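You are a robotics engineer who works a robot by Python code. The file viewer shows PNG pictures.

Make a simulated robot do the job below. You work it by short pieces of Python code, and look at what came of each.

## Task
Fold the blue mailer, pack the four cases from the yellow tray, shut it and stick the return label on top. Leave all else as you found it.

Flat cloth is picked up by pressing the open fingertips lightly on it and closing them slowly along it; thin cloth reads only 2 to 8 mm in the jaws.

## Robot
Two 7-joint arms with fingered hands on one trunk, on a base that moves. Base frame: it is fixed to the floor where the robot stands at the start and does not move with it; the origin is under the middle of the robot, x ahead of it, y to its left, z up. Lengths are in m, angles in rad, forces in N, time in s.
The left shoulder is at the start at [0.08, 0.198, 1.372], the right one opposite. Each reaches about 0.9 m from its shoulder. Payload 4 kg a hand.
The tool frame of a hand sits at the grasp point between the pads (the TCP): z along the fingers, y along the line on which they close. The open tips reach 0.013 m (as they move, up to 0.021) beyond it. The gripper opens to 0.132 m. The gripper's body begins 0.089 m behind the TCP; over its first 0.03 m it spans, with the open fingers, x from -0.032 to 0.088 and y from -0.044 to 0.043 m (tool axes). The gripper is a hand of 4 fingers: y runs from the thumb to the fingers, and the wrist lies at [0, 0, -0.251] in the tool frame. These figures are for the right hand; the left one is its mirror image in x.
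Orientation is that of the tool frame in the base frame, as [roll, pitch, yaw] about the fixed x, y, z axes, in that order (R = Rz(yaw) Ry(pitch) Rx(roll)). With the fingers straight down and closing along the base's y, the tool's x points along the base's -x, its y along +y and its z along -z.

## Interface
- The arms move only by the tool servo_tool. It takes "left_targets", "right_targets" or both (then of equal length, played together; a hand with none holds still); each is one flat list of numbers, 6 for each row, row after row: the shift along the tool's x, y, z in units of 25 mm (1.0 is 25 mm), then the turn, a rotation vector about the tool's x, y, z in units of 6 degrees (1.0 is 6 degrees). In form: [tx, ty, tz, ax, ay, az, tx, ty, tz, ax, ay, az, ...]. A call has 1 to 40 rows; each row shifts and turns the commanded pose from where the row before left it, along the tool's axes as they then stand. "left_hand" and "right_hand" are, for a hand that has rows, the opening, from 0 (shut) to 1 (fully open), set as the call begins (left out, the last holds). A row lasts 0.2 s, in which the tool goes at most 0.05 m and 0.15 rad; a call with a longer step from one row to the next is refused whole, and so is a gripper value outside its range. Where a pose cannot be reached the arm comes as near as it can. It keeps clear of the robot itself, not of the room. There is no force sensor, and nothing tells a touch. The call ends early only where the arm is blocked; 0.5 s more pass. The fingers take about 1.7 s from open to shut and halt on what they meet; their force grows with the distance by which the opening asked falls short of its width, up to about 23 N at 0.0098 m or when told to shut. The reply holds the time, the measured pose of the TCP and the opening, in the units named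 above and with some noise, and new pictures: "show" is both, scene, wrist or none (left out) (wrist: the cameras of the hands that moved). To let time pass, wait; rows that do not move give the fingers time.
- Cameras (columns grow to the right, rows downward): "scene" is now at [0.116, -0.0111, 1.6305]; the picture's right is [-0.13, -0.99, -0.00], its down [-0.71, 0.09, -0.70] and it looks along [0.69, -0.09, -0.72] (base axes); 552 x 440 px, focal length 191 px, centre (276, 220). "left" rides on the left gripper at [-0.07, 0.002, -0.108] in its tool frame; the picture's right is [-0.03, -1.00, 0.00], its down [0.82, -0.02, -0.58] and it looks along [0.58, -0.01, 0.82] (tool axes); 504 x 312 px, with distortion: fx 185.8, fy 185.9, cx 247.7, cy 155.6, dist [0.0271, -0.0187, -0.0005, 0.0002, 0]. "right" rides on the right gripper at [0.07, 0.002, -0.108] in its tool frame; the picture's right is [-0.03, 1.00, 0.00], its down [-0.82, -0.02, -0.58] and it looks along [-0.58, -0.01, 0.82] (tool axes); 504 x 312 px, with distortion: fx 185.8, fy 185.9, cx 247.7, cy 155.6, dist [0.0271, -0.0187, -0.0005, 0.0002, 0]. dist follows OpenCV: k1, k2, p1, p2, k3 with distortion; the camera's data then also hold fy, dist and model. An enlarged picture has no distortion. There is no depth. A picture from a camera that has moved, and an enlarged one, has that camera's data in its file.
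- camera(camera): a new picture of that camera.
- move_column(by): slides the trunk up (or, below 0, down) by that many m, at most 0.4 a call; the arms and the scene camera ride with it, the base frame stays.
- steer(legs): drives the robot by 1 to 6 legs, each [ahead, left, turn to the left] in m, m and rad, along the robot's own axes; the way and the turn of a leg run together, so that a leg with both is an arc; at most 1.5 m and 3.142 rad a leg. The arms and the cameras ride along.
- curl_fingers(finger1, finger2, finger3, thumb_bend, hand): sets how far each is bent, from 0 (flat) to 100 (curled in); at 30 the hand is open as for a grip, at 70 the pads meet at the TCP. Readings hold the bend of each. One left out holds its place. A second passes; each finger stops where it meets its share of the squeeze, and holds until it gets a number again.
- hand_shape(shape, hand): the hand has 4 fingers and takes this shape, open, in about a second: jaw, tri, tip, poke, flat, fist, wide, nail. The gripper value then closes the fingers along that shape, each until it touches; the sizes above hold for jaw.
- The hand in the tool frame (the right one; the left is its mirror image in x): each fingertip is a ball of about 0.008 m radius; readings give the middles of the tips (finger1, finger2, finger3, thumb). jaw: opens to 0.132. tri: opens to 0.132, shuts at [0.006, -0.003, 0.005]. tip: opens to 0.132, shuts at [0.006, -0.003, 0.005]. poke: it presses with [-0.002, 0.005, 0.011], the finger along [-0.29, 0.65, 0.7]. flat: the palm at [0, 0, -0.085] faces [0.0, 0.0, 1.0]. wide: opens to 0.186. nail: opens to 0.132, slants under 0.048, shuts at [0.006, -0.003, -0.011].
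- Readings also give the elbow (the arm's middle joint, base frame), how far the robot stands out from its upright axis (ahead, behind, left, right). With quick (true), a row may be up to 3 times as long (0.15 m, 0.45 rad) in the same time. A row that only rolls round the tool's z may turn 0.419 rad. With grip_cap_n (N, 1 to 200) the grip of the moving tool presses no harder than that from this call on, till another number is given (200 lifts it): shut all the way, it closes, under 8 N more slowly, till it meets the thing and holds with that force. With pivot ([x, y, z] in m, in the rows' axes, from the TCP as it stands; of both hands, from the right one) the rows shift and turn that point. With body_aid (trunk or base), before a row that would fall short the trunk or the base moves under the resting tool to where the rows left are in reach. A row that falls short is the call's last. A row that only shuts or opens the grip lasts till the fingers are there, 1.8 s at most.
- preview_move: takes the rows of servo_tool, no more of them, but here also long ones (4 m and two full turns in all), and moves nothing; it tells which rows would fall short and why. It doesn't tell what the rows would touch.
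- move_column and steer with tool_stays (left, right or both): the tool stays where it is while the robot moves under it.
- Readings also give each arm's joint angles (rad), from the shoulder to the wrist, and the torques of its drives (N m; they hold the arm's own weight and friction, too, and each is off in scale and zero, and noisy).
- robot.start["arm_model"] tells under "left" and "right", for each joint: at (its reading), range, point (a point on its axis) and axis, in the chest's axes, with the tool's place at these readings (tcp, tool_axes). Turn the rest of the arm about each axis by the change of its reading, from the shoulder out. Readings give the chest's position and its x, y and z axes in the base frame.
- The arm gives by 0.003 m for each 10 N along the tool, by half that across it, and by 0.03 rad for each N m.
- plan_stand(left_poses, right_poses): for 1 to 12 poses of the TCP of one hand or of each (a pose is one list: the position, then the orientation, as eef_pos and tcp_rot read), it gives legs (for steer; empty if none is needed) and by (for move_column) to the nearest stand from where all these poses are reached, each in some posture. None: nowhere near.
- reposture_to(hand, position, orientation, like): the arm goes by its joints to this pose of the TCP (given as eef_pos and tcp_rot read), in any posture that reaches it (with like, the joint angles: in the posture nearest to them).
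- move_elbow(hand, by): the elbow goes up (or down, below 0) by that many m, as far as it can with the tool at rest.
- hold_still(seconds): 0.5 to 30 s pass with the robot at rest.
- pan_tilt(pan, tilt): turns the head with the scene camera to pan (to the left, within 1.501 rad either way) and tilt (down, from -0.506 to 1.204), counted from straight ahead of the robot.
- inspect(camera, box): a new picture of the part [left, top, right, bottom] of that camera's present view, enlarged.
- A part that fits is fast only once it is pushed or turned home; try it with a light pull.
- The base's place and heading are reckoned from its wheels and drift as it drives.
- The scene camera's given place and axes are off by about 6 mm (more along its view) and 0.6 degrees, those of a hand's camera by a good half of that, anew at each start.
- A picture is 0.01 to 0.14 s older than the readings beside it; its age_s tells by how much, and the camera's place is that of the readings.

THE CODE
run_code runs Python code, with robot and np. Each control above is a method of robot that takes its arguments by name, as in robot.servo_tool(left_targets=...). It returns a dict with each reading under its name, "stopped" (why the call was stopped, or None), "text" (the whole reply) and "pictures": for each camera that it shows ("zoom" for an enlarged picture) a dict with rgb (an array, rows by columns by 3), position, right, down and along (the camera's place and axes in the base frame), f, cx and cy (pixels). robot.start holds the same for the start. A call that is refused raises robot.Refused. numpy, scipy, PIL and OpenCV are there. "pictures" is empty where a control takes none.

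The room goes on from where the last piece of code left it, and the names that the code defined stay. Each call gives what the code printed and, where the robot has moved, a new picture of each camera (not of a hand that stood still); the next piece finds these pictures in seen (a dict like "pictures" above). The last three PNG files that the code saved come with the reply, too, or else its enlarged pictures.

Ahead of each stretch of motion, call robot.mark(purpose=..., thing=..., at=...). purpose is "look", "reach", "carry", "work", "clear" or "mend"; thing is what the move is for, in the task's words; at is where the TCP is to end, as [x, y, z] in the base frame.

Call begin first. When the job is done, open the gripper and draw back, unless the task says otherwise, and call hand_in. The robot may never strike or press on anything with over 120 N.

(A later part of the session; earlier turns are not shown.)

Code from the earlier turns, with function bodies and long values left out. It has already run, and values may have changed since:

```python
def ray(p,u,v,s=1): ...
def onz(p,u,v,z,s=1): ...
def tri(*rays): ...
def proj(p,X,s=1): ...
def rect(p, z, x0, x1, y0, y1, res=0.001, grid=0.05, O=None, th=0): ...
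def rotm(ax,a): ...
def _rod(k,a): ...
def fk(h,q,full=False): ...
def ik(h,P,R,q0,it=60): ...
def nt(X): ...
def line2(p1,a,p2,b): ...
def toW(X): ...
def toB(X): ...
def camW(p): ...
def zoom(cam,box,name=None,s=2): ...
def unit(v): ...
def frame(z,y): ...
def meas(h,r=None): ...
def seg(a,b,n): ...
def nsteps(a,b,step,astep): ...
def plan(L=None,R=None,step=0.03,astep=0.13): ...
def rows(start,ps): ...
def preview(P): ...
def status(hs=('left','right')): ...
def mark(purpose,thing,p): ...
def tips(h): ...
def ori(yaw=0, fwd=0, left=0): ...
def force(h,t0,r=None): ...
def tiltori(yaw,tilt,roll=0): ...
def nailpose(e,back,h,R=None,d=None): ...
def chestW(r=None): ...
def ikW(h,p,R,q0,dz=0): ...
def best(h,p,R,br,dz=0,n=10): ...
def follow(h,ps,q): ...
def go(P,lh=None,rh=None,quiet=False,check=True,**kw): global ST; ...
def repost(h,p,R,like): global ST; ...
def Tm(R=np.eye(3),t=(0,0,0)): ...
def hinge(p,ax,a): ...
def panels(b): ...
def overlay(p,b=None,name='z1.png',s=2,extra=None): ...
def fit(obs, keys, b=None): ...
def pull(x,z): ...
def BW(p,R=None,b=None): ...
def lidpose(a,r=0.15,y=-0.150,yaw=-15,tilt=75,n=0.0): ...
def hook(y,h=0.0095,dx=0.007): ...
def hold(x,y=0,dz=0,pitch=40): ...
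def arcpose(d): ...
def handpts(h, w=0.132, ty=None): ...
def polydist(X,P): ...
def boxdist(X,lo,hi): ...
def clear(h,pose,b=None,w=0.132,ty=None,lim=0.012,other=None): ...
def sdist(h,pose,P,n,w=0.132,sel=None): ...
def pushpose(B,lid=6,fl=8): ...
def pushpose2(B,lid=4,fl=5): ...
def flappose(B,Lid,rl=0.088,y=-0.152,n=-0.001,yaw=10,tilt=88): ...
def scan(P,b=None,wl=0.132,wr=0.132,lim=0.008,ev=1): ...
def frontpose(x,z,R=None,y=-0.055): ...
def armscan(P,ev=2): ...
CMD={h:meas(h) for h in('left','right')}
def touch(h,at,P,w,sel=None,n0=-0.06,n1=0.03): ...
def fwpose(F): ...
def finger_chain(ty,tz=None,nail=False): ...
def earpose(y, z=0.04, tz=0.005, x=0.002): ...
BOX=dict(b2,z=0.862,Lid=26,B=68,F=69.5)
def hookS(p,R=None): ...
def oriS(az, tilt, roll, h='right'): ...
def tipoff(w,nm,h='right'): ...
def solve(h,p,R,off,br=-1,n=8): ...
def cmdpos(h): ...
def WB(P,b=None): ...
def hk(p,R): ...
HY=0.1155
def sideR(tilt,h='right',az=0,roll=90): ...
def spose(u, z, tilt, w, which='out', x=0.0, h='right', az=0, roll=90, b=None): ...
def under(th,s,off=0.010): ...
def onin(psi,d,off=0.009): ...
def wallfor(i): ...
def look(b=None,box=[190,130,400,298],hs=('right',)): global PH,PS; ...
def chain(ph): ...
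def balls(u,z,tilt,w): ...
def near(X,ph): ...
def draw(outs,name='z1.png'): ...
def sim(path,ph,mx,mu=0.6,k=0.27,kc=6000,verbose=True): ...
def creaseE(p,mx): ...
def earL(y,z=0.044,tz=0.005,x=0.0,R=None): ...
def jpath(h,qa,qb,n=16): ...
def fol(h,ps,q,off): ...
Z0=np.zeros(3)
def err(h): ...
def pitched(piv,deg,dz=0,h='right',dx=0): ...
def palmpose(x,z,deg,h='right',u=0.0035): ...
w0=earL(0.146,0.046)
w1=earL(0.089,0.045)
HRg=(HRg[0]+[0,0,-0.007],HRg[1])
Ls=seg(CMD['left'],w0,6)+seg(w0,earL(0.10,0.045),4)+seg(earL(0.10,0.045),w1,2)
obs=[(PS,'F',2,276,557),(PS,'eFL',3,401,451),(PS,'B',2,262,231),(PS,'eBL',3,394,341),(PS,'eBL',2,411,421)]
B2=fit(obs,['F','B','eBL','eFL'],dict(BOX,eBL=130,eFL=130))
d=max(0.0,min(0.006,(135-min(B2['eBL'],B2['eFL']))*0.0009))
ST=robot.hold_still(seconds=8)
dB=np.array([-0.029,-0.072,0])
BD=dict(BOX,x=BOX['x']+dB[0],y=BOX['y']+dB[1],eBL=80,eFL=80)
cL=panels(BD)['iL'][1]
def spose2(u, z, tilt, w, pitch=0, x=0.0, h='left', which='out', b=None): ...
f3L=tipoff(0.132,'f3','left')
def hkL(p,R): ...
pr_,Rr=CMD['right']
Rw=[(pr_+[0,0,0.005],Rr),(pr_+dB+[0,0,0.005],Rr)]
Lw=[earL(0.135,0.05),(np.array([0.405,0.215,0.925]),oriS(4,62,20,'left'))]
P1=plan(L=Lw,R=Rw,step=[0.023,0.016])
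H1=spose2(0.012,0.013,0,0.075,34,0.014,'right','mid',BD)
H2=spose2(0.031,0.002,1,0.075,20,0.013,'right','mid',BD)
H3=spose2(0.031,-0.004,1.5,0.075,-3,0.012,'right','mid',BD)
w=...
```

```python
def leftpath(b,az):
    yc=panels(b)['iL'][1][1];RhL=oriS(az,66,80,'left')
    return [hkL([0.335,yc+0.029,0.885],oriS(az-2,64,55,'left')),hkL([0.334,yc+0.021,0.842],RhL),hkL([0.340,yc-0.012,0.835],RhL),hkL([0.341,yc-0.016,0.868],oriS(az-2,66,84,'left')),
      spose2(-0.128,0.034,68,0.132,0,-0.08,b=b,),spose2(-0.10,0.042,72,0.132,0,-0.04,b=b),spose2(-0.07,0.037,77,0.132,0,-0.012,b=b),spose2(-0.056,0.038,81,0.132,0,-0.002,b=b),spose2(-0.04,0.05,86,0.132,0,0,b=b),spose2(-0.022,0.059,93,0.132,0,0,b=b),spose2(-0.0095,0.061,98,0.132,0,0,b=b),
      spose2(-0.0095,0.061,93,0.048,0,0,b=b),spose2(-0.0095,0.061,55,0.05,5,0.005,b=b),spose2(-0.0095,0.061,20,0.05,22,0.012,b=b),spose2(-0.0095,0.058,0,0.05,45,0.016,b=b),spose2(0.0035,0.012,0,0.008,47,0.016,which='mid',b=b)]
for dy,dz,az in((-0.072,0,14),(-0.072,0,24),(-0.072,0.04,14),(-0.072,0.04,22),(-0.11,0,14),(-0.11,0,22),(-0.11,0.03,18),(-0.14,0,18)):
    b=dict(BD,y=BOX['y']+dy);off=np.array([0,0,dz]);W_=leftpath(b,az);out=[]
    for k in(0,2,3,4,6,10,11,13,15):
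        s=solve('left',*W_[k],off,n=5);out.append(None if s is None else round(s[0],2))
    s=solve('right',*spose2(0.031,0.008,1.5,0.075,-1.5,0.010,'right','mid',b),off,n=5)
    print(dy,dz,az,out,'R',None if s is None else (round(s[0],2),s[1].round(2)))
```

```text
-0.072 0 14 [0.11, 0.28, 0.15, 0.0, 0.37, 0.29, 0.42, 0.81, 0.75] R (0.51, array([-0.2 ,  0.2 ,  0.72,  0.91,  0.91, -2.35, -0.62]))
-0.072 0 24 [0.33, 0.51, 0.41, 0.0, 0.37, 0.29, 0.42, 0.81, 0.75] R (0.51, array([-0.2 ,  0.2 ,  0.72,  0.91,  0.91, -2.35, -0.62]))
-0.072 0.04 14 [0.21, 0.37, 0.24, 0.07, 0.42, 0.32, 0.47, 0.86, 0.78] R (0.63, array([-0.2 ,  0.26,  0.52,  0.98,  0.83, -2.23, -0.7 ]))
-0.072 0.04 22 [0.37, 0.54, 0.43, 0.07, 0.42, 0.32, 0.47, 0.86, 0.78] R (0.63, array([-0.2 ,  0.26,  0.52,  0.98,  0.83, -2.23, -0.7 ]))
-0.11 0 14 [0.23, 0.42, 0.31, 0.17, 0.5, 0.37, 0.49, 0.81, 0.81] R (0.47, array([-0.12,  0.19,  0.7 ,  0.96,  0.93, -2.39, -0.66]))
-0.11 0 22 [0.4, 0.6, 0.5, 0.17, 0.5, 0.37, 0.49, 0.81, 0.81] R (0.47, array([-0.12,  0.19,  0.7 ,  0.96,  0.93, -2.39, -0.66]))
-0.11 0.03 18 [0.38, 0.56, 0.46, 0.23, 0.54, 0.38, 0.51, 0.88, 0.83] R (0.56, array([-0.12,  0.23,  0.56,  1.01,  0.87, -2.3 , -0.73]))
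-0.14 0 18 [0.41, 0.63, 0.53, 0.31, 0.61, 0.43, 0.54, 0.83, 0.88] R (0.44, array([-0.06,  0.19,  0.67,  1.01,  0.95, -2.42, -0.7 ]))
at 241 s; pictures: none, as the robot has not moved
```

```python
dB=np.array([-0.029,-0.11,0]);BD=dict(BOX,x=BOX['x']+dB[0],y=BOX['y']+dB[1],eBL=80,eFL=80)
yc=panels(BD)['iL'][1][1]
Rw=[(pr_+[0,0,0.005],Rr),(pr_+dB+[0,0,0.005],Rr)]
Lw=[earL(0.135,0.05),(np.array([0.40,0.195,0.935]),oriS(12,63,22,'left'))]
P1=plan(L=Lw,R=Rw,step=[0.023,0.017]);armscan(P1,4)
mark('carry','blue mailer',Rw[1][0]);go(P1)
H1=spose2(0.012,0.0125,0,0.075,35,0.010,'right','mid',BD);H2=spose2(0.029,0.001,1,0.075,21,0.009,'right','mid',BD);H3=spose2(0.029,-0.004,1.5,0.075,-1.5,0.010,'right','mid',BD)
look(BD,box=[215,165,335,261],hs=('left',))
```

```text
l 0 [0.444 0.179 0.896] [ 0.43  0.33  0.11  1.24  1.97 -2.41  0.86] j3 [0.04 0.23 1.16] j4 [0.14 0.27 1.02] 
l 4 [0.429 0.206 0.909] [ 0.5   0.29  0.15  1.29  2.09 -2.54  0.87] j3 [0.03 0.23 1.16] j4 [0.13 0.28 1.02] 
l 8 [0.406 0.197 0.93 ] [ 0.52  0.16  0.19  1.45  2.19 -2.58  0.79] j3 [0.02 0.22 1.15] j4 [0.1  0.26 1.01] 
l 9 [0.4   0.195 0.935] [ 0.53  0.14  0.2   1.48  2.21 -2.58  0.76] j3 [0.01 0.21 1.15] j4 [0.09 0.26 1.01] 
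r 0 [ 0.492 -0.044  0.887] [-0.38 -0.33  0.68  1.47  0.11 -1.22 -0.94] j3 [-0.06 -0.21  1.16] j4 [ 0.03 -0.18  1.02] 
r 4 [ 0.484 -0.075  0.89 ] [-0.3  -0.4   0.7   1.54  0.18 -1.21 -1.03] j3 [-0.07 -0.21  1.16] j4 [ 0.01 -0.19  1.02] 
r 8 [ 0.468 -0.138  0.89 ] [-0.11 -0.5   0.71  1.63  0.34 -1.2  -1.25] j3 [-0.09 -0.2   1.17] j4 [-0.02 -0.19  1.02] 
r 9 [ 0.463 -0.154  0.89 ] [-0.06 -0.52  0.71  1.65  0.38 -1.2  -1.31] j3 [-0.09 -0.2   1.17] j4 [-0.02 -0.19  1.02] 
left pos [0.3991 0.1939 0.9345] err mm [-0.9 -1.1 -0.5] rot err deg [-0.2  0.1  0.1] w 0.0584 q [0.538, 0.12, 0.232, 1.475, 2.218, -2.59, 0.768] tau [-0.03, 10.3, 9.49, 5.88, 0.8, 0.75, 0.12]
right pos [ 0.4621 -0.1529  0.8909] err mm [-1.4  1.1  0.8] rot err deg [-0.1  0.6 -0.3] w 0.0106 q [-0.072, -0.522, 0.726, 1.644, 0.375, -1.218, -1.286] tau [-0.02, 4.93, 5.8, 4.94, -0.12, 0.32, -0.12]
at 243 s; pictures: scene, right, left, z1.png, z2.png
```

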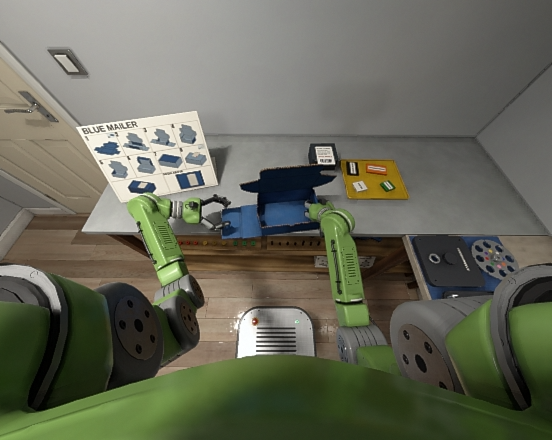

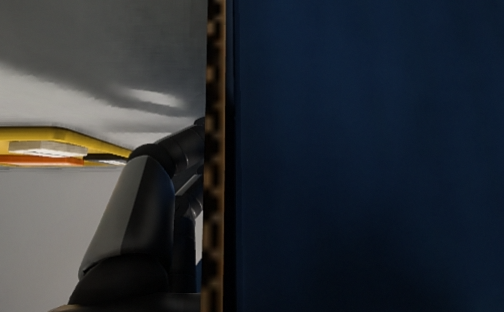

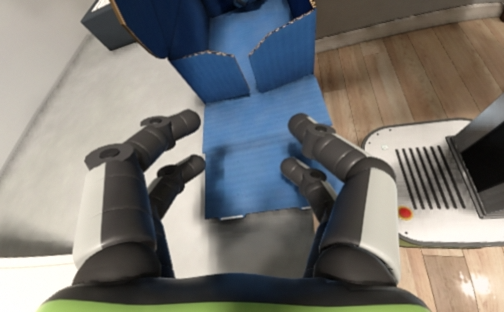

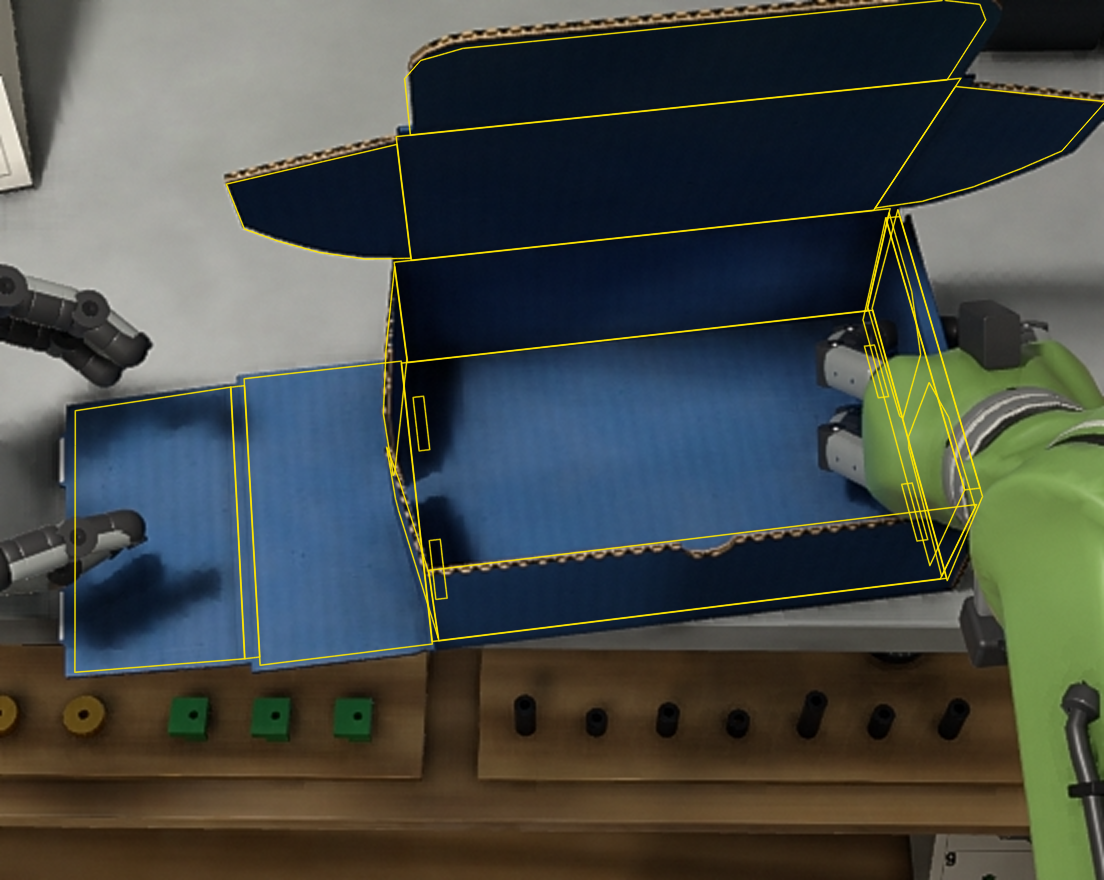

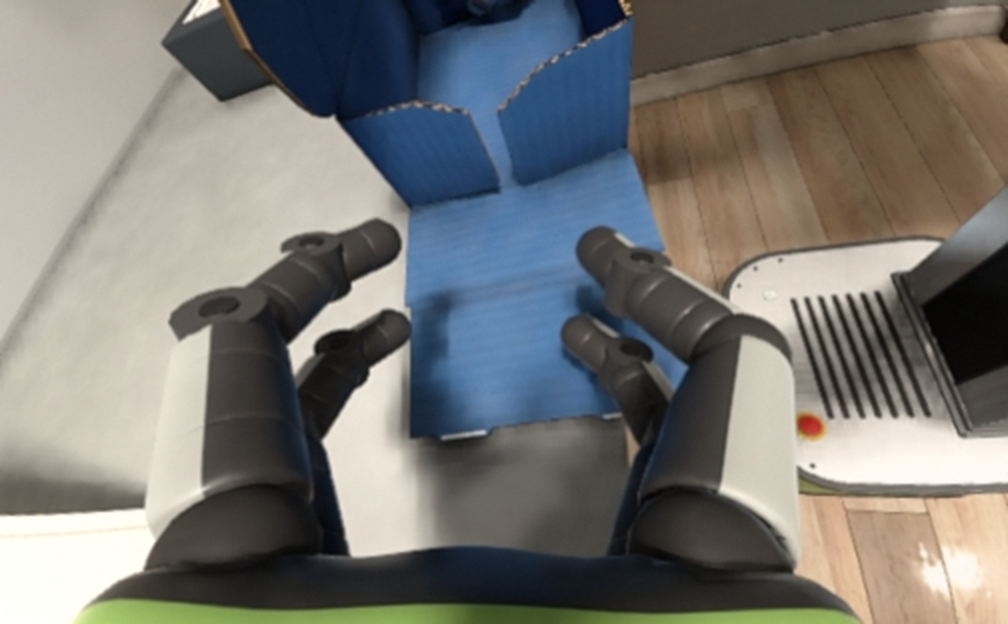

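```python
obs=[(PS,'iL',1,66,676),(PS,'iL',2,66,405),(PS,'oL',1,251,671),(PS,'oL',2,237,376),(PS,'oL',0,432,650),(PS,'oR',0,953,590),(PS,'F',2,424,571),(PS,'B',2,393,261),(PS,'Lid',2,397,127),(PS,'Lid',1,975,74),(PS,'fL',5,224,178),(PS,'oR',2,909,214)]
B2=fit(obs,['x','y','yaw','F','B','Lid'],BD);pl=PH['left']
B3=fit([(pl,'iL',2,411,437),(pl,'oL',2,405,304),(pl,'oL',3,410,208),(pl,'oL',0,628,150),(pl,'B',2,337,119)],['x','y','yaw','z'],B2)
print(WB(tips('right'),B2).round(4)+[0,HY,0])
BOX.update(B2)
H1=spose2(0.012,0.0125,0,0.075,35,0.010,'right','mid');H2=spose2(0.029,0.001,1,0.075,21,0.009,'right','mid');H3=spose2(0.029,-0.004,1.5,0.075,-1.5,0.010,'right','mid')
yc=panels(BOX)['iL'][1][1];print(panels(BOX)['iL'][1])
w0=hkL([0.334,yc+0.031,0.887],oriS(20,64,55,'left'))
P=plan(L=[CMD['left'],CMD['left'],w0],R=[H1,H2,H3],step=[0.012,0.012,0.02],astep=0.1)
P['left']=seg(CMD['left'],w0,len(P['left']))
preview(P);scan(P,wl=lambda i:min(0.132,0.06+0.015*i),wr=lambda i:min(0.075,0.01+0.017*i),lim=0.004)
```

```text
{'x': 0.4269, 'y': -0.0459, 'yaw': 6.6568, 'F': 88.3583, 'B': 86.5811, 'Lid': 21.9643} res mm [ 2.3 -1.8  4.7  2.5  2.3 -1.7  3.8  1.9 -1.4 -0.8 -3.1  0.3  0.1 -0.   0.9  1.  -0.9  0.6 -5.5  0.9  0.5 -0.6 -3.7  1.8]
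{'x': 0.4297, 'y': -0.0456, 'yaw': 5.8066, 'z': 0.8633} res mm [-1.5 -1.2 -0.3 -0.4  0.3  2.5  1.3 -2.1  0.   1.3]
[[ 0.0125  0.0144  0.0139]
 [ 0.037   0.0141  0.0404]
 [ 0.037  -0.0062  0.0398]
 [ 0.0135 -0.0057  0.0136]]
[0.328  0.2149 0.862 ]
12 rows: every row is in reach
left fingertips at the last pose, as now bent (base frame): [[0.64, 0.123, 0.987], [0.662, 0.145, 0.969], [0.612, 0.148, 0.914], [0.589, 0.127, 0.932]]
right fingertips at the last pose, as now bent (base frame): [[0.753, -0.195, 0.86], [0.788, -0.185, 0.86], [0.793, -0.204, 0.859], [0.759, -0.214, 0.859]]
0 {'right': {'floor': ('f1tip', 3), 'eFR': ('body', 3), 'eBR': ('f3tip', 0), 'oR': ('f3tip', -3), 'sR': ('body', -2), 'iR': ('body', 1)}}
1 {'right': {'floor': ('f1tip', 3), 'oR': ('body', 3), 'sR': ('body', 3)}}
2 {'right': {'floor': ('f1tip', 4)}}
3 {'right': {'floor': ('f1tip', 0), 'table': ('thtip', 2)}}
4 {'right': {'floor': ('f1tip', -4), 'table': ('thtip', -2)}}
5 {'right': {'floor': ('f1tip', -7), 'F': ('cam', 3), 'oR': ('th0', 0), 'sR': ('th0', 0), 'table': ('thtip', -6)}}
6 {'right': {'floor': ('f1tip', -8), 'oR': ('th0', 0), 'sR': ('th0', 0), 'table': ('thtip', -7)}}
7 {'right': {'floor': ('f1tip', -9), 'Tk': ('wrist', 0), 'oR': ('th0', 1), 'sR': ('th0', 1), 'table': ('thtip', -8)}}
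8 {'right': {'floor': ('f1tip', -8), 'Lid': ('wrist', -8), 'Tk': ('wrist', -16), 'fR': ('wrist', -4), 'oR': ('th0', 1), 'sR': ('th0', 1), 'table': ('thtip', -8)}}
9 {'right': {'floor': ('f1tip', -8), 'Lid': ('wrist', -21), 'Tk': ('wrist', -32), 'fR': ('wrist', -17), 'oR': ('th0', 1), 'sR': ('th0', 1), 'table': ('thtip', -8)}}
10 {'right': {'floor': ('f2tip', -8), 'Lid': ('wrist', -34), 'Tk': ('wrist', -48), 'fR': ('wrist', -29), 'oR': ('th0', 1), 'sR': ('th0', 1), 'table': ('f1tip', -8)}}
11 {'right': {'floor': ('f22', -9), 'Lid': ('wrist', -46), 'Tk': ('wrist', -43), 'fR': ('wrist', -36), 'oR': ('f30', 0), 'sR': ('f30', 0), 'table': ('f32', -8)}}
at 243 s; pictures: scene
```

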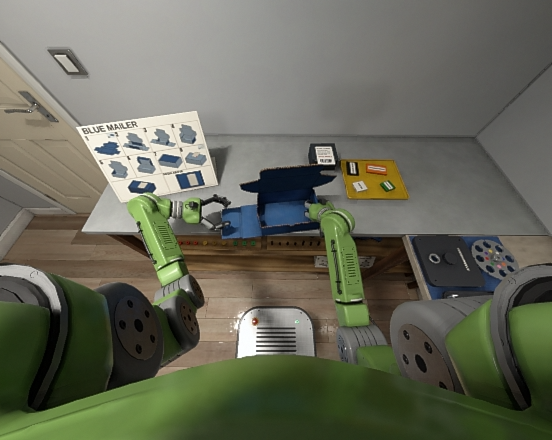

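```python
H2=spose2(0.026,0.001,-1,0.075,21,0.009,'right','mid');H3=spose2(0.027,-0.003,-1,0.075,-1.5,0.010,'right','mid')
P=plan(R=[H1,H2,H3],step=[0.012,0.012,0.02],astep=0.1);P['left']=seg(CMD['left'],w0,len(P['right']))
mark('reach','left side wall of the blue mailer',hkL([0.340,yc-0.012,0.835],oriS(22,66,80,'left'))[0])
go(P,lh=0.132/0.186,rh=0.075/0.186,grip_cap_n=200)
print(WB(tips('right')).round(4)+[0,HY,0],tips('left').round(4))
look(dict(BOX,Lid=3),box=[215,150,355,262],hs=('left','right'))
```

```text
right pos [ 0.4664 -0.1281  0.8762] err mm [ 1.3  2.4 12.7] rot err deg [ 2.  -1.   0.1] w 0.0726 q [-0.133, 0.082, 0.932, 0.784, 0.834, -2.267, -0.737] tau [-1.04, 5.18, 2.66, -0.04, -0.38, -0.08, -0.1]
left pos [0.3705 0.2317 0.9542] err mm [1.4 1.4 1.2] rot err deg [0.1 0.  0.1] w 0.132 q [0.682, 0.03, 0.244, 1.627, 2.327, -2.663, 0.332] tau [-0.55, 9.25, 8.61, 6.19, 0.95, 0.85, 0.15]
[[ 0.0118  0.0709  0.0107]
 [ 0.0478  0.0733  0.0098]
 [ 0.048  -0.0156  0.0089]
 [ 0.0105 -0.0158  0.009 ]] [[0.4081 0.2071 1.0149]
 [0.4337 0.2263 0.9975]
 [0.3358 0.247  0.8881]
 [0.3105 0.2287 0.9072]]
at 247 s; pictures: scene, right, left, z1.png, z2.png, z3.png
```

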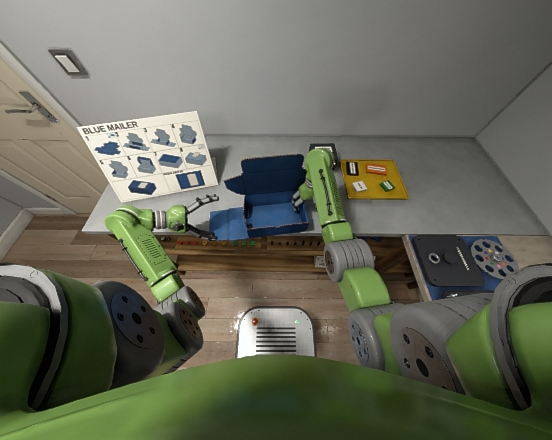

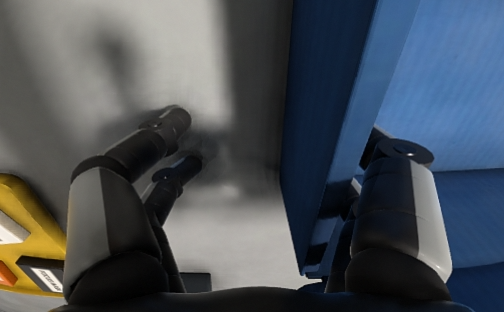

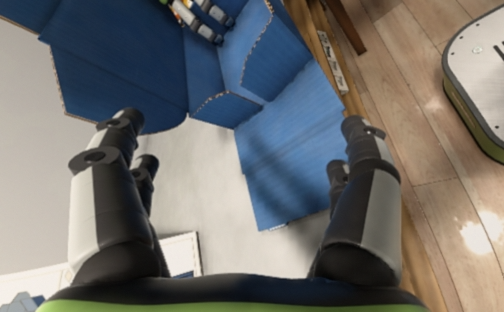

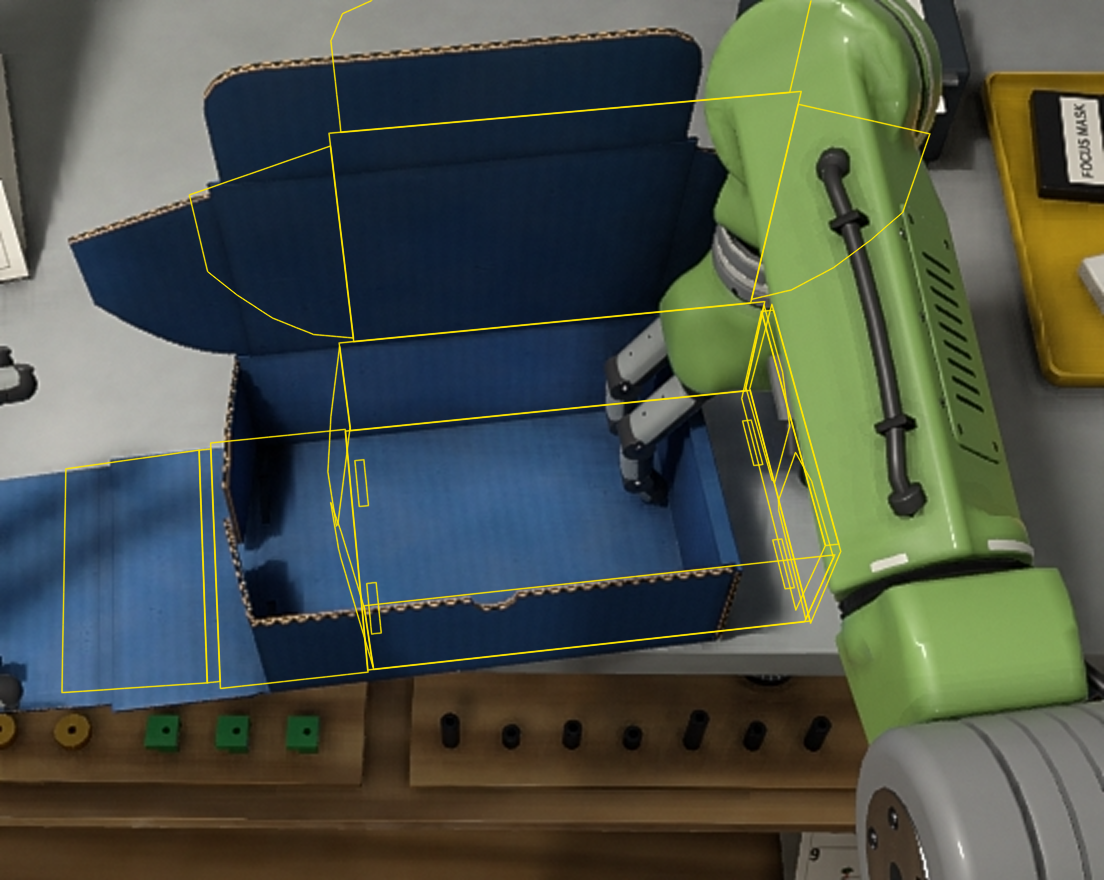

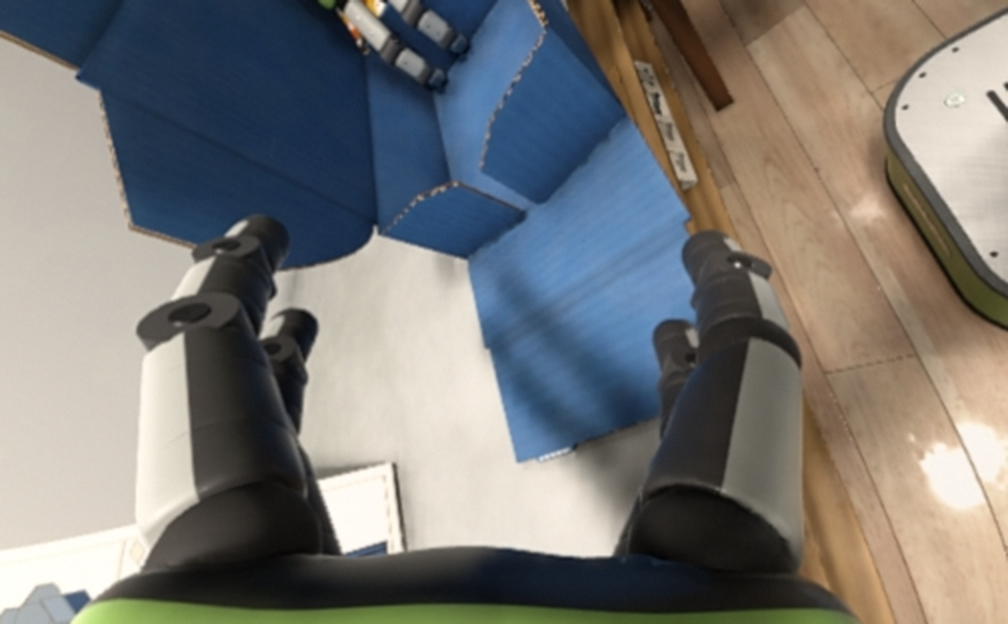

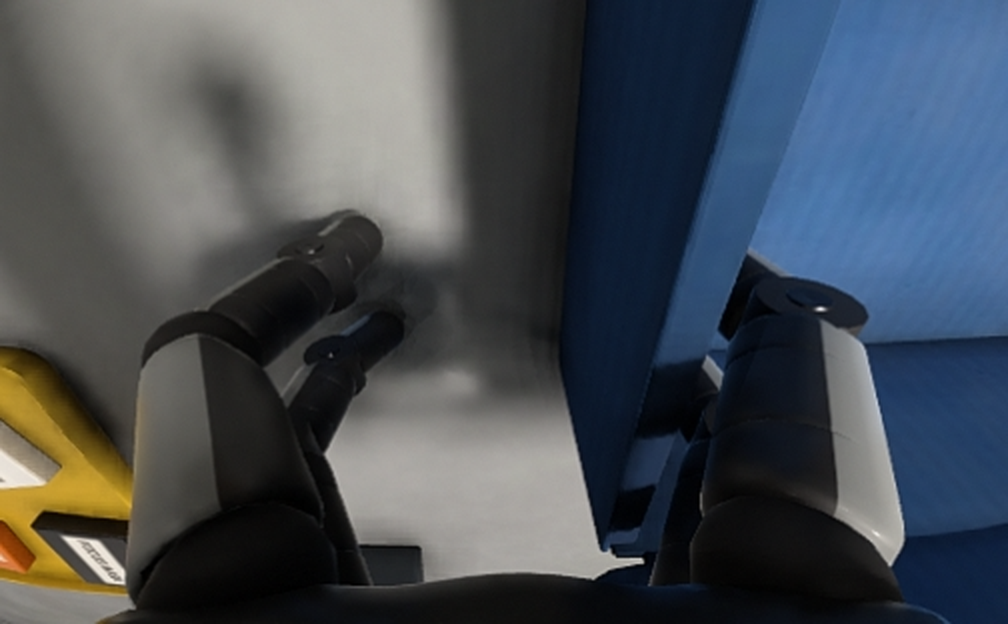

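```python
obs=[(PS,'oL',1,113,711),(PS,'oL',2,110,459),(PS,'oL',0,271,691),(PS,'oR',0,722,636),(PS,'F',2,251,622),(PS,'F',1,737,570),(PS,'B',2,233,355),(PS,'Lid',2,206,184),(PS,'Lid',1,697,137),(PS,'fL',5,68,240)]
B2=fit(obs,['x','y','yaw','F','B','Lid'],dict(BOX,y=0.01,Lid=5));pl=PH['left']
B3=fit([(pl,'iL',2,517,462),(pl,'oL',2,485,347),(pl,'oL',3,468,259),(pl,'oL',0,629,119),(pl,'oL',1,690,219),(pl,'B',2,379,232)],['x','y','yaw','z'],B2)
print(WB(tips('right'),B2).round(4)+[0,HY,0],panels(B2)['iL'][1],panels(B2)['fL'].round(3),WB(panels(B2)['fL'],B2).round(3))
overlay(PS,B2,'z1.png');overlay(pl,B2,'z2.png')
```

```text
{'x': 0.4176, 'y': 0.0054, 'yaw': 7.4097, 'F': 88.7418, 'B': 84.1627, 'Lid': 13.754} res mm [ 3.  -0.6  2.4  1.1 -1.6  0.2 -4.   0.2  1.8  1.6 -3.5 -0.8  1.7  0.3  1.3  0.5 -2.4 -0.1  1.1 -0. ]
{'x': 0.42, 'y': 0.0066, 'yaw': 5.792, 'z': 0.8607} res mm [-0.6 -1.1 -0.4 -0.8 -0.4  1.9  2.  -0.9 -0.7 -0.2 -0.2  1.2]
[[ 0.0138  0.0187  0.0107]
 [ 0.0499  0.0206  0.0098]
 [ 0.0489 -0.0683  0.0089]
 [ 0.0114 -0.068   0.009 ]] [0.3152 0.2649 0.862 ] [[0.485 0.12  0.939]
 [0.481 0.14  0.945]
 [0.477 0.158 0.96 ]
 [0.472 0.173 0.98 ]
 [0.468 0.184 0.999]
 [0.461 0.183 1.051]
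 [0.466 0.118 1.072]] [[0.081 0.105 0.077]
 [0.081 0.125 0.083]
 [0.078 0.144 0.098]
 [0.076 0.159 0.118]
 [0.073 0.171 0.137]
 [0.066 0.171 0.189]
 [0.063 0.105 0.21 ]]
at 247 s; pictures: z1.png, z2.png
```

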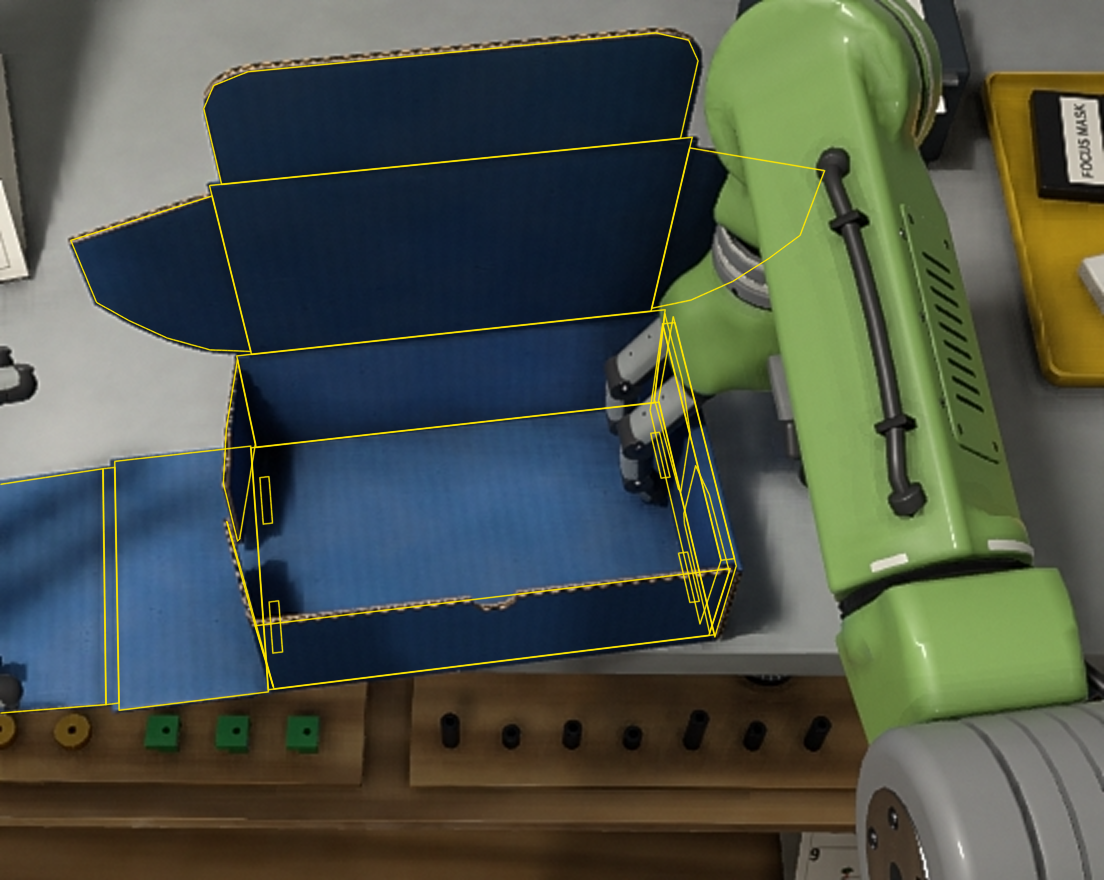

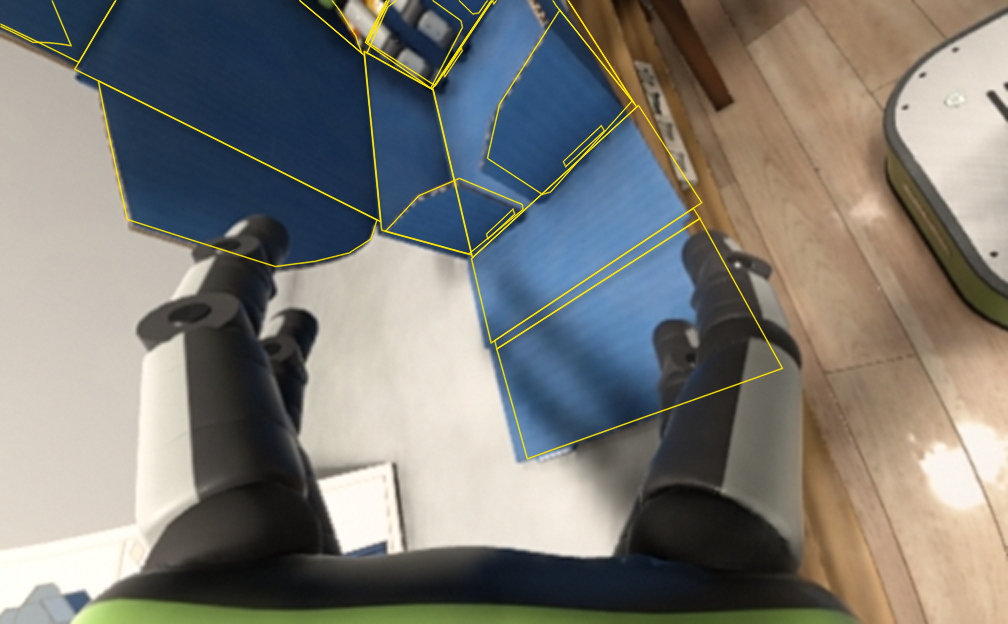

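```python
BOX.update(B2);BOX.update(yaw=7.0,x=0.4185,y=0.006)
tb=WB(tips('right'));xi=tb[0,0];ui=tb[[0,1],1].mean()+HY;print(xi,ui)
BD=dict(BOX,x=BOX['x']+0.008,y=BOX['y']-0.05)
Ha=spose2(ui,0.006,-2,0.073,-2,xi,'right','in');Hb=spose2(ui-0.002,0.006,-3,0.073,-4,xi,'right','in',BD);Hc=spose2(ui-0.002,-0.007,-3,0.073,-4,xi,'right','in',BD)
P=plan(R=[Ha,Hb,Hc],step=[0.012,0.015,0.007]);preview(P);armscan(P,3)
mark('mend','blue mailer',Hc[0]);go(P)
look(BD,box=[215,150,355,262],hs=('left',))
```

```text
0.013480685217766106 0.019375640448546963
7 rows: every row is in reach
right fingertips at the last pose, as now bent (base frame): [[0.763, -0.214, 0.855], [0.797, -0.202, 0.853], [0.821, -0.288, 0.857], [0.786, -0.298, 0.86]]
r 0 [ 0.467 -0.13   0.874] [-0.15  0.13  0.9   0.74  0.79 -2.28 -0.72] j3 [ 0.01 -0.19  1.15] j4 [ 0.17 -0.17  1.1 ] 
r 3 [ 0.473 -0.168  0.874] [-0.08  0.17  0.87  0.72  0.79 -2.3  -0.79] j3 [ 0.02 -0.19  1.15] j4 [ 0.18 -0.18  1.1 ] 
r 6 [ 0.475 -0.181  0.861] [-0.05  0.2   0.82  0.72  0.76 -2.26 -0.84] j3 [ 0.02 -0.19  1.15] j4 [ 0.18 -0.18  1.1 ] 
right pos [ 0.4772 -0.1776  0.8767] err mm [ 1.8  3.8 15.6] rot err deg [ 2.4 -1.3  1.1] w 0.077 q [-0.045, 0.169, 0.88, 0.723, 0.815, -2.285, -0.845] tau [3.31, 3.94, 1.55, -0.02, -2.04, -0.65, 0.29]
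at 249 s; pictures: scene, right, z1.png, z2.png
```

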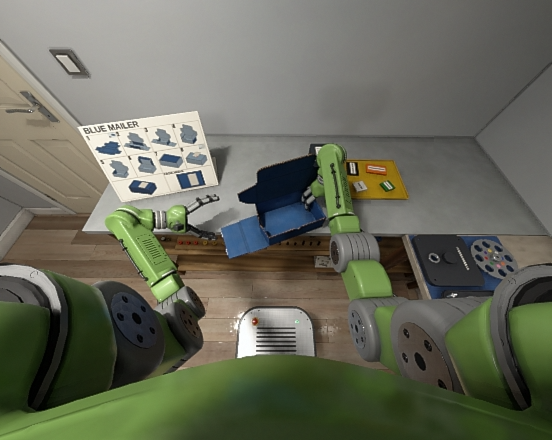

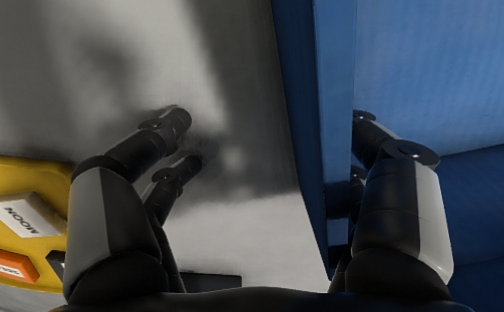

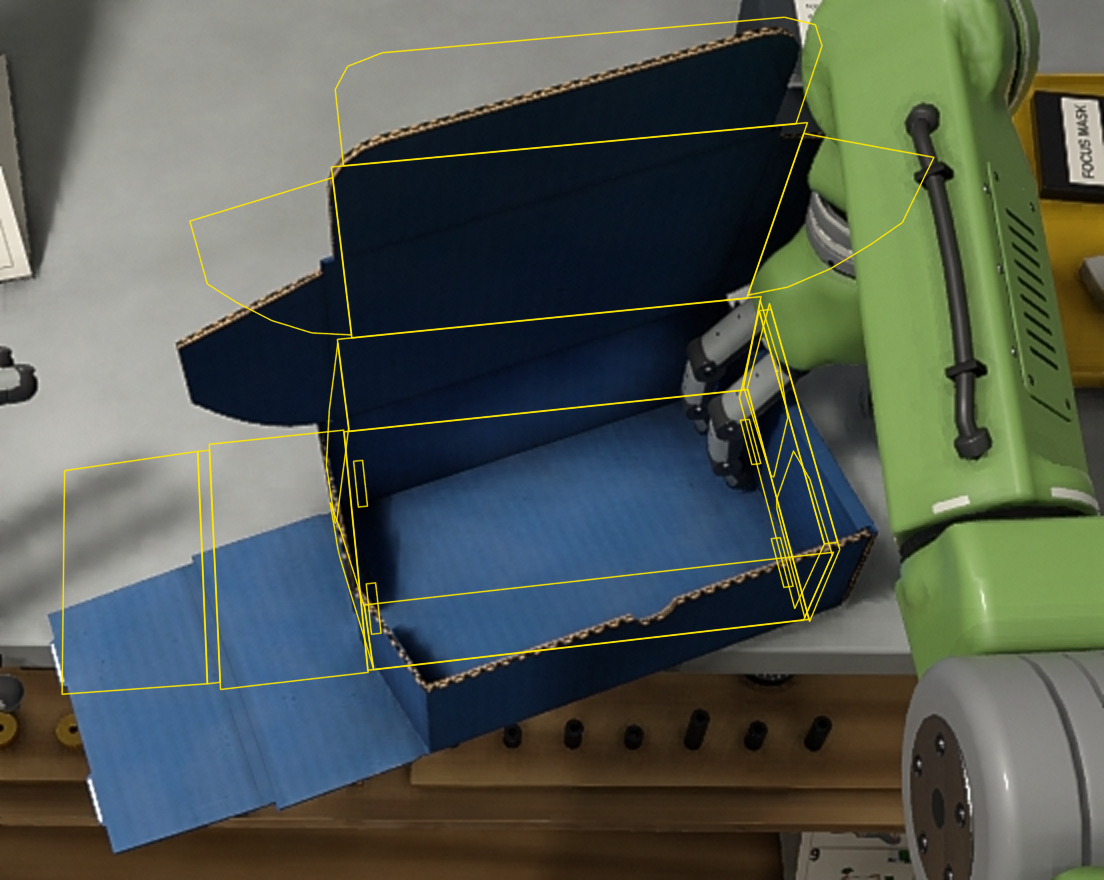

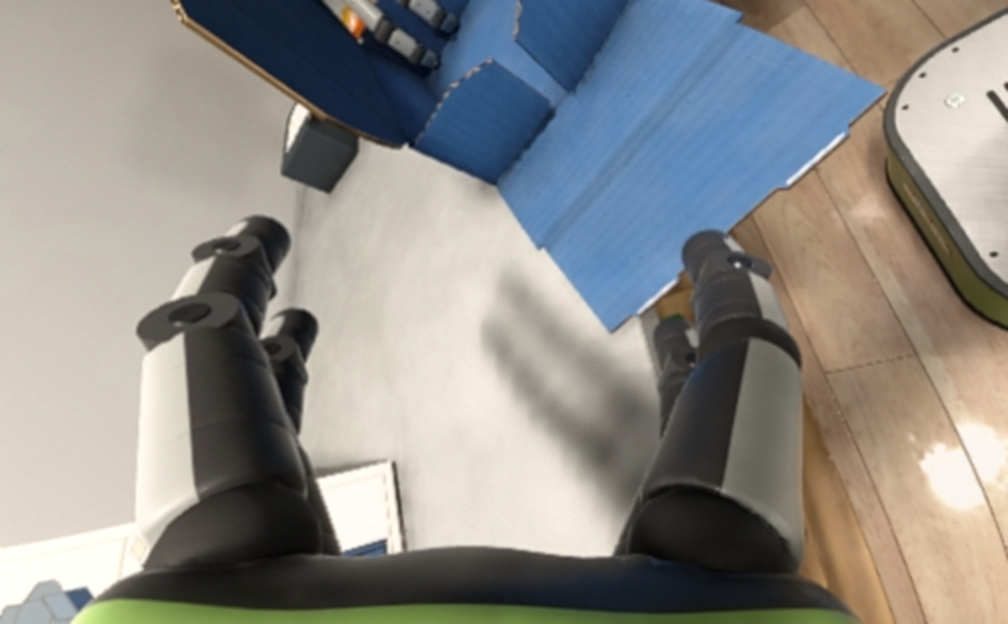

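```python
pm,Rm=meas('right');Rg=BW([0,0,0],rotm([0,1,0],np.radians(1))@sideR(0),dict(BOX,yaw=7))[1]
w=(pm+[-0.002,0.004,0.0],Rg);w2=(pm+[-0.002,0.012,0.003],Rg)
mark('mend','blue mailer',w2[0])
go({'right':seg(CMD['right'],w,2)+seg(w,w2,4)},rh=0.0,grip_cap_n=200)
ST=robot.hold_still(seconds=0.5);print(ST['right_fingertips'],ST['right_bend'],ST['right_grip_width']);status(['right'])
look(box=[215,150,355,262],hs=('left','right'))
```

```text
right pos [ 0.4749 -0.1644  0.8807] err mm [-0.3  1.2  1. ] rot err deg [0.1 0.  0.1] w 0.045 q [-0.063, 0.108, 0.937, 0.756, 0.836, -2.29, -0.801] tau [-0.13, 20.21, 9.63, 6.2, -0.05, 0.08, -0.15]
[[0.0178, 0.0385, 0.0053], [-0.0181, 0.0505, 0.0052], [-0.0182, -0.0157, 0.0052], [0.0189, -0.0133, 0.0042]] [51.0, 44.0, 65.0, 67.0] 0.0321
right pos [ 0.4751 -0.1645  0.8806] err mm [-0.1  1.1  0.9] rot err deg [0.1 0.  0.1] w 0.0321 q [-0.063, 0.108, 0.935, 0.756, 0.836, -2.29, -0.803] tau [-0.45, 19.14, 9.66, 6.47, -0.03, 0.05, -0.06]
at 253 s; pictures: scene, right, left, z1.png, z2.png, z3.png
```

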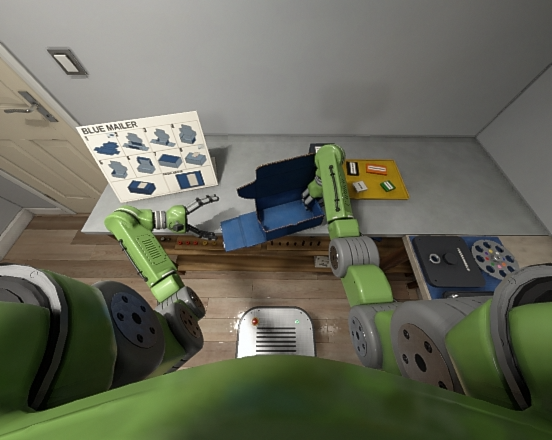

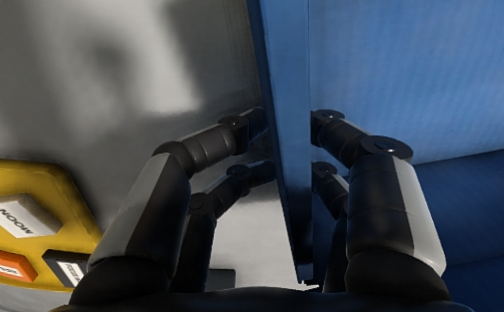

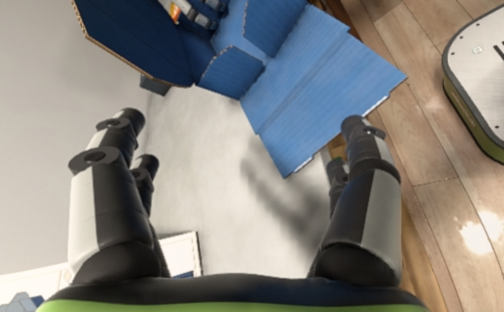

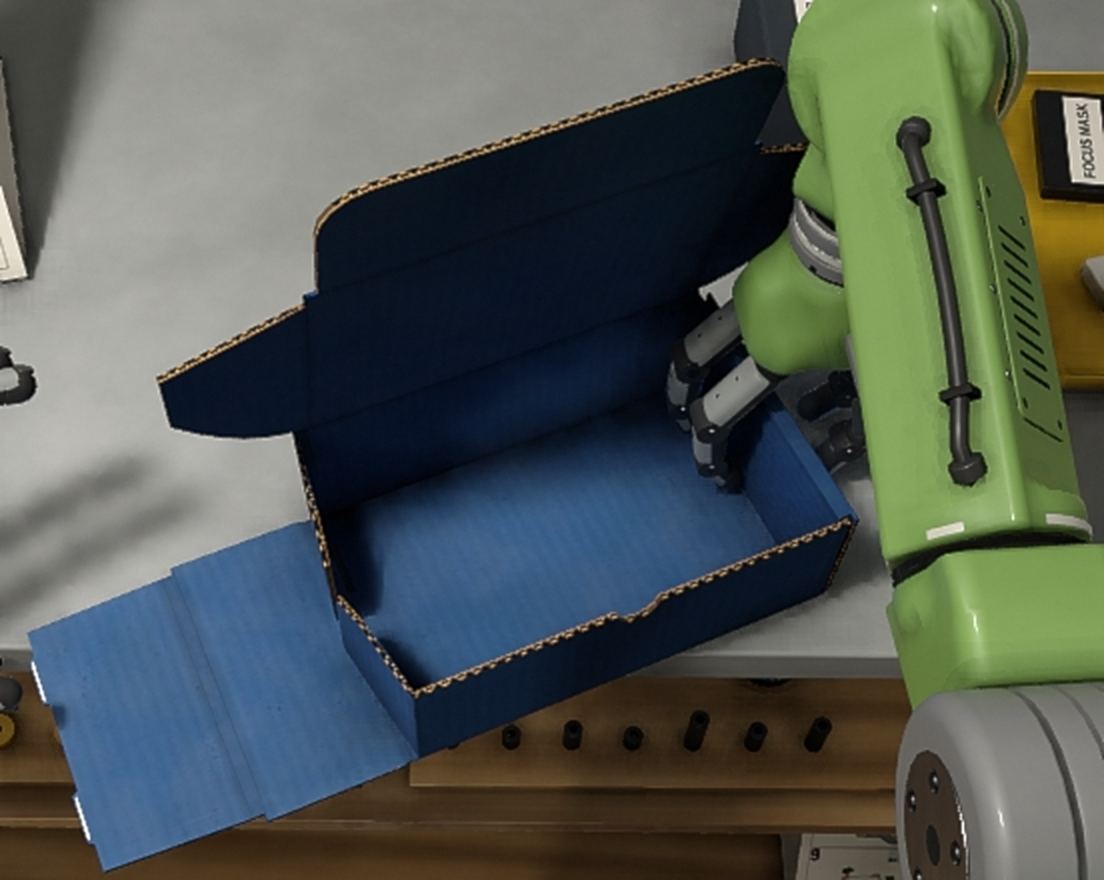

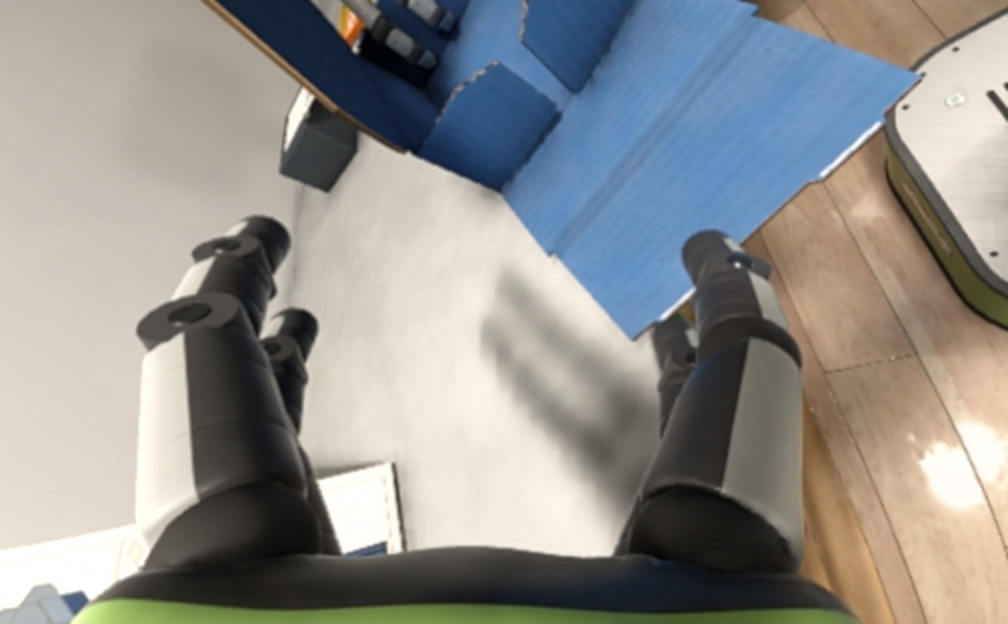

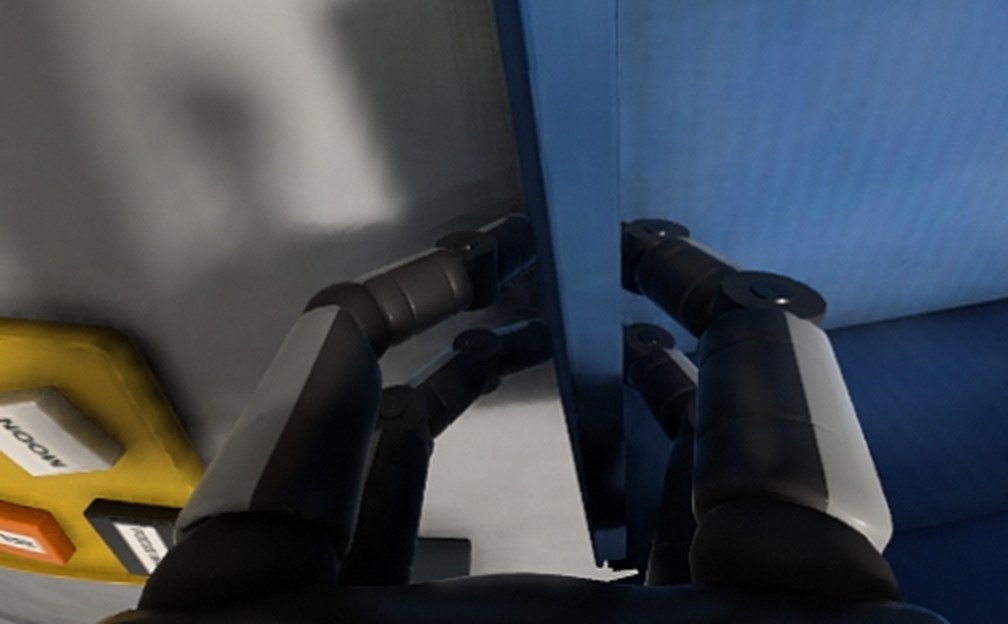

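```python
obs=[(PS,'iL',1,105,870),(PS,'iL',2,28,632),(PS,'oL',1,268,821),(PS,'oL',2,172,568),(PS,'oL',0,416,760),(PS,'oR',0,827,591),(PS,'F',2,413,694),(PS,'F',1,854,521),(PS,'B',2,294,434),(PS,'Lid',2,303,296),(PS,'fL',5,157,378)]
B2=fit(obs,['x','y','yaw','F','B','Lid'],dict(BOX,x=0.40,y=-0.04,yaw=22))
BOX.update(B2)
BT=dict(BOX,x=0.430,y=-0.046,yaw=7.0)
def carry(pose,b0,b1):
    Rz=rotm([0,0,1],np.radians(b1['yaw']-b0['yaw']));return BW(WB(pose[0],b0),None,b1),Rz@pose[1]
w=carry(CMD['right'],BOX,BT);print(w[0],WB(CMD['right'][0])+[0,HY,0])
bs=[dict(BOX,**{k:BOX[k]+(BT[k]-BOX[k])*f for k in('x','y','yaw')}) for f in np.linspace(0,1,8)[1:]]
P={'right':[carry(CMD['right'],BOX,b) for b in bs]};preview(P)
for b in bs[::2]: print(clear('left',CMD['left'],b,w=0.132,lim=0.02))
mark('mend','blue mailer',w[0]);go(P);print(ST['right_fingertips'],ST['right_bend'])
look(BT,box=[215,150,355,262],hs=('left','right'))
```

```text
{'x': 0.4074, 'y': -0.0407, 'yaw': 23.3985, 'F': 89.0155, 'B': 85.2002, 'Lid': 18.3159} res mm [ 1.3 -0.6  1.8  1.2  1.5 -1.5  1.3  0.2 -0.7 -0.3 -3.1  1.3  0.6  0.9 -3.8  1.2  0.4 -0.2  0.3 -0.1  0.4 -0.2]
[ 0.4598 -0.1849  0.8797] [ 0.0126 -0.026   0.0177]
7 rows: every row is in reach
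right fingertips at the last pose, as now bent (base frame): [[0.759, -0.23, 0.877], [0.795, -0.223, 0.876], [0.795, -0.243, 0.884], [0.758, -0.25, 0.879]]
{}
{}
{}
{}
right pos [ 0.458  -0.1844  0.8797] err mm [-1.8  0.6  0. ] rot err deg [ 0.2 -0.3  0.4] w 0.0053 q [-0.021, 0.007, 1.031, 0.768, 0.84, -2.288, -0.565] tau [0.47, 15.96, 9.43, 5.89, -0.67, -0.35, 0.15]
[[0.0182, 0.026, 0.0033], [-0.0182, 0.0325, 0.0054], [-0.0185, 0.0144, -0.0034], [0.0191, 0.0055, 0.0024]] [60.0, 55.0, 80.0, 70.0]
at 254 s; pictures: scene, right, z1.png, z2.png, z3.png
```

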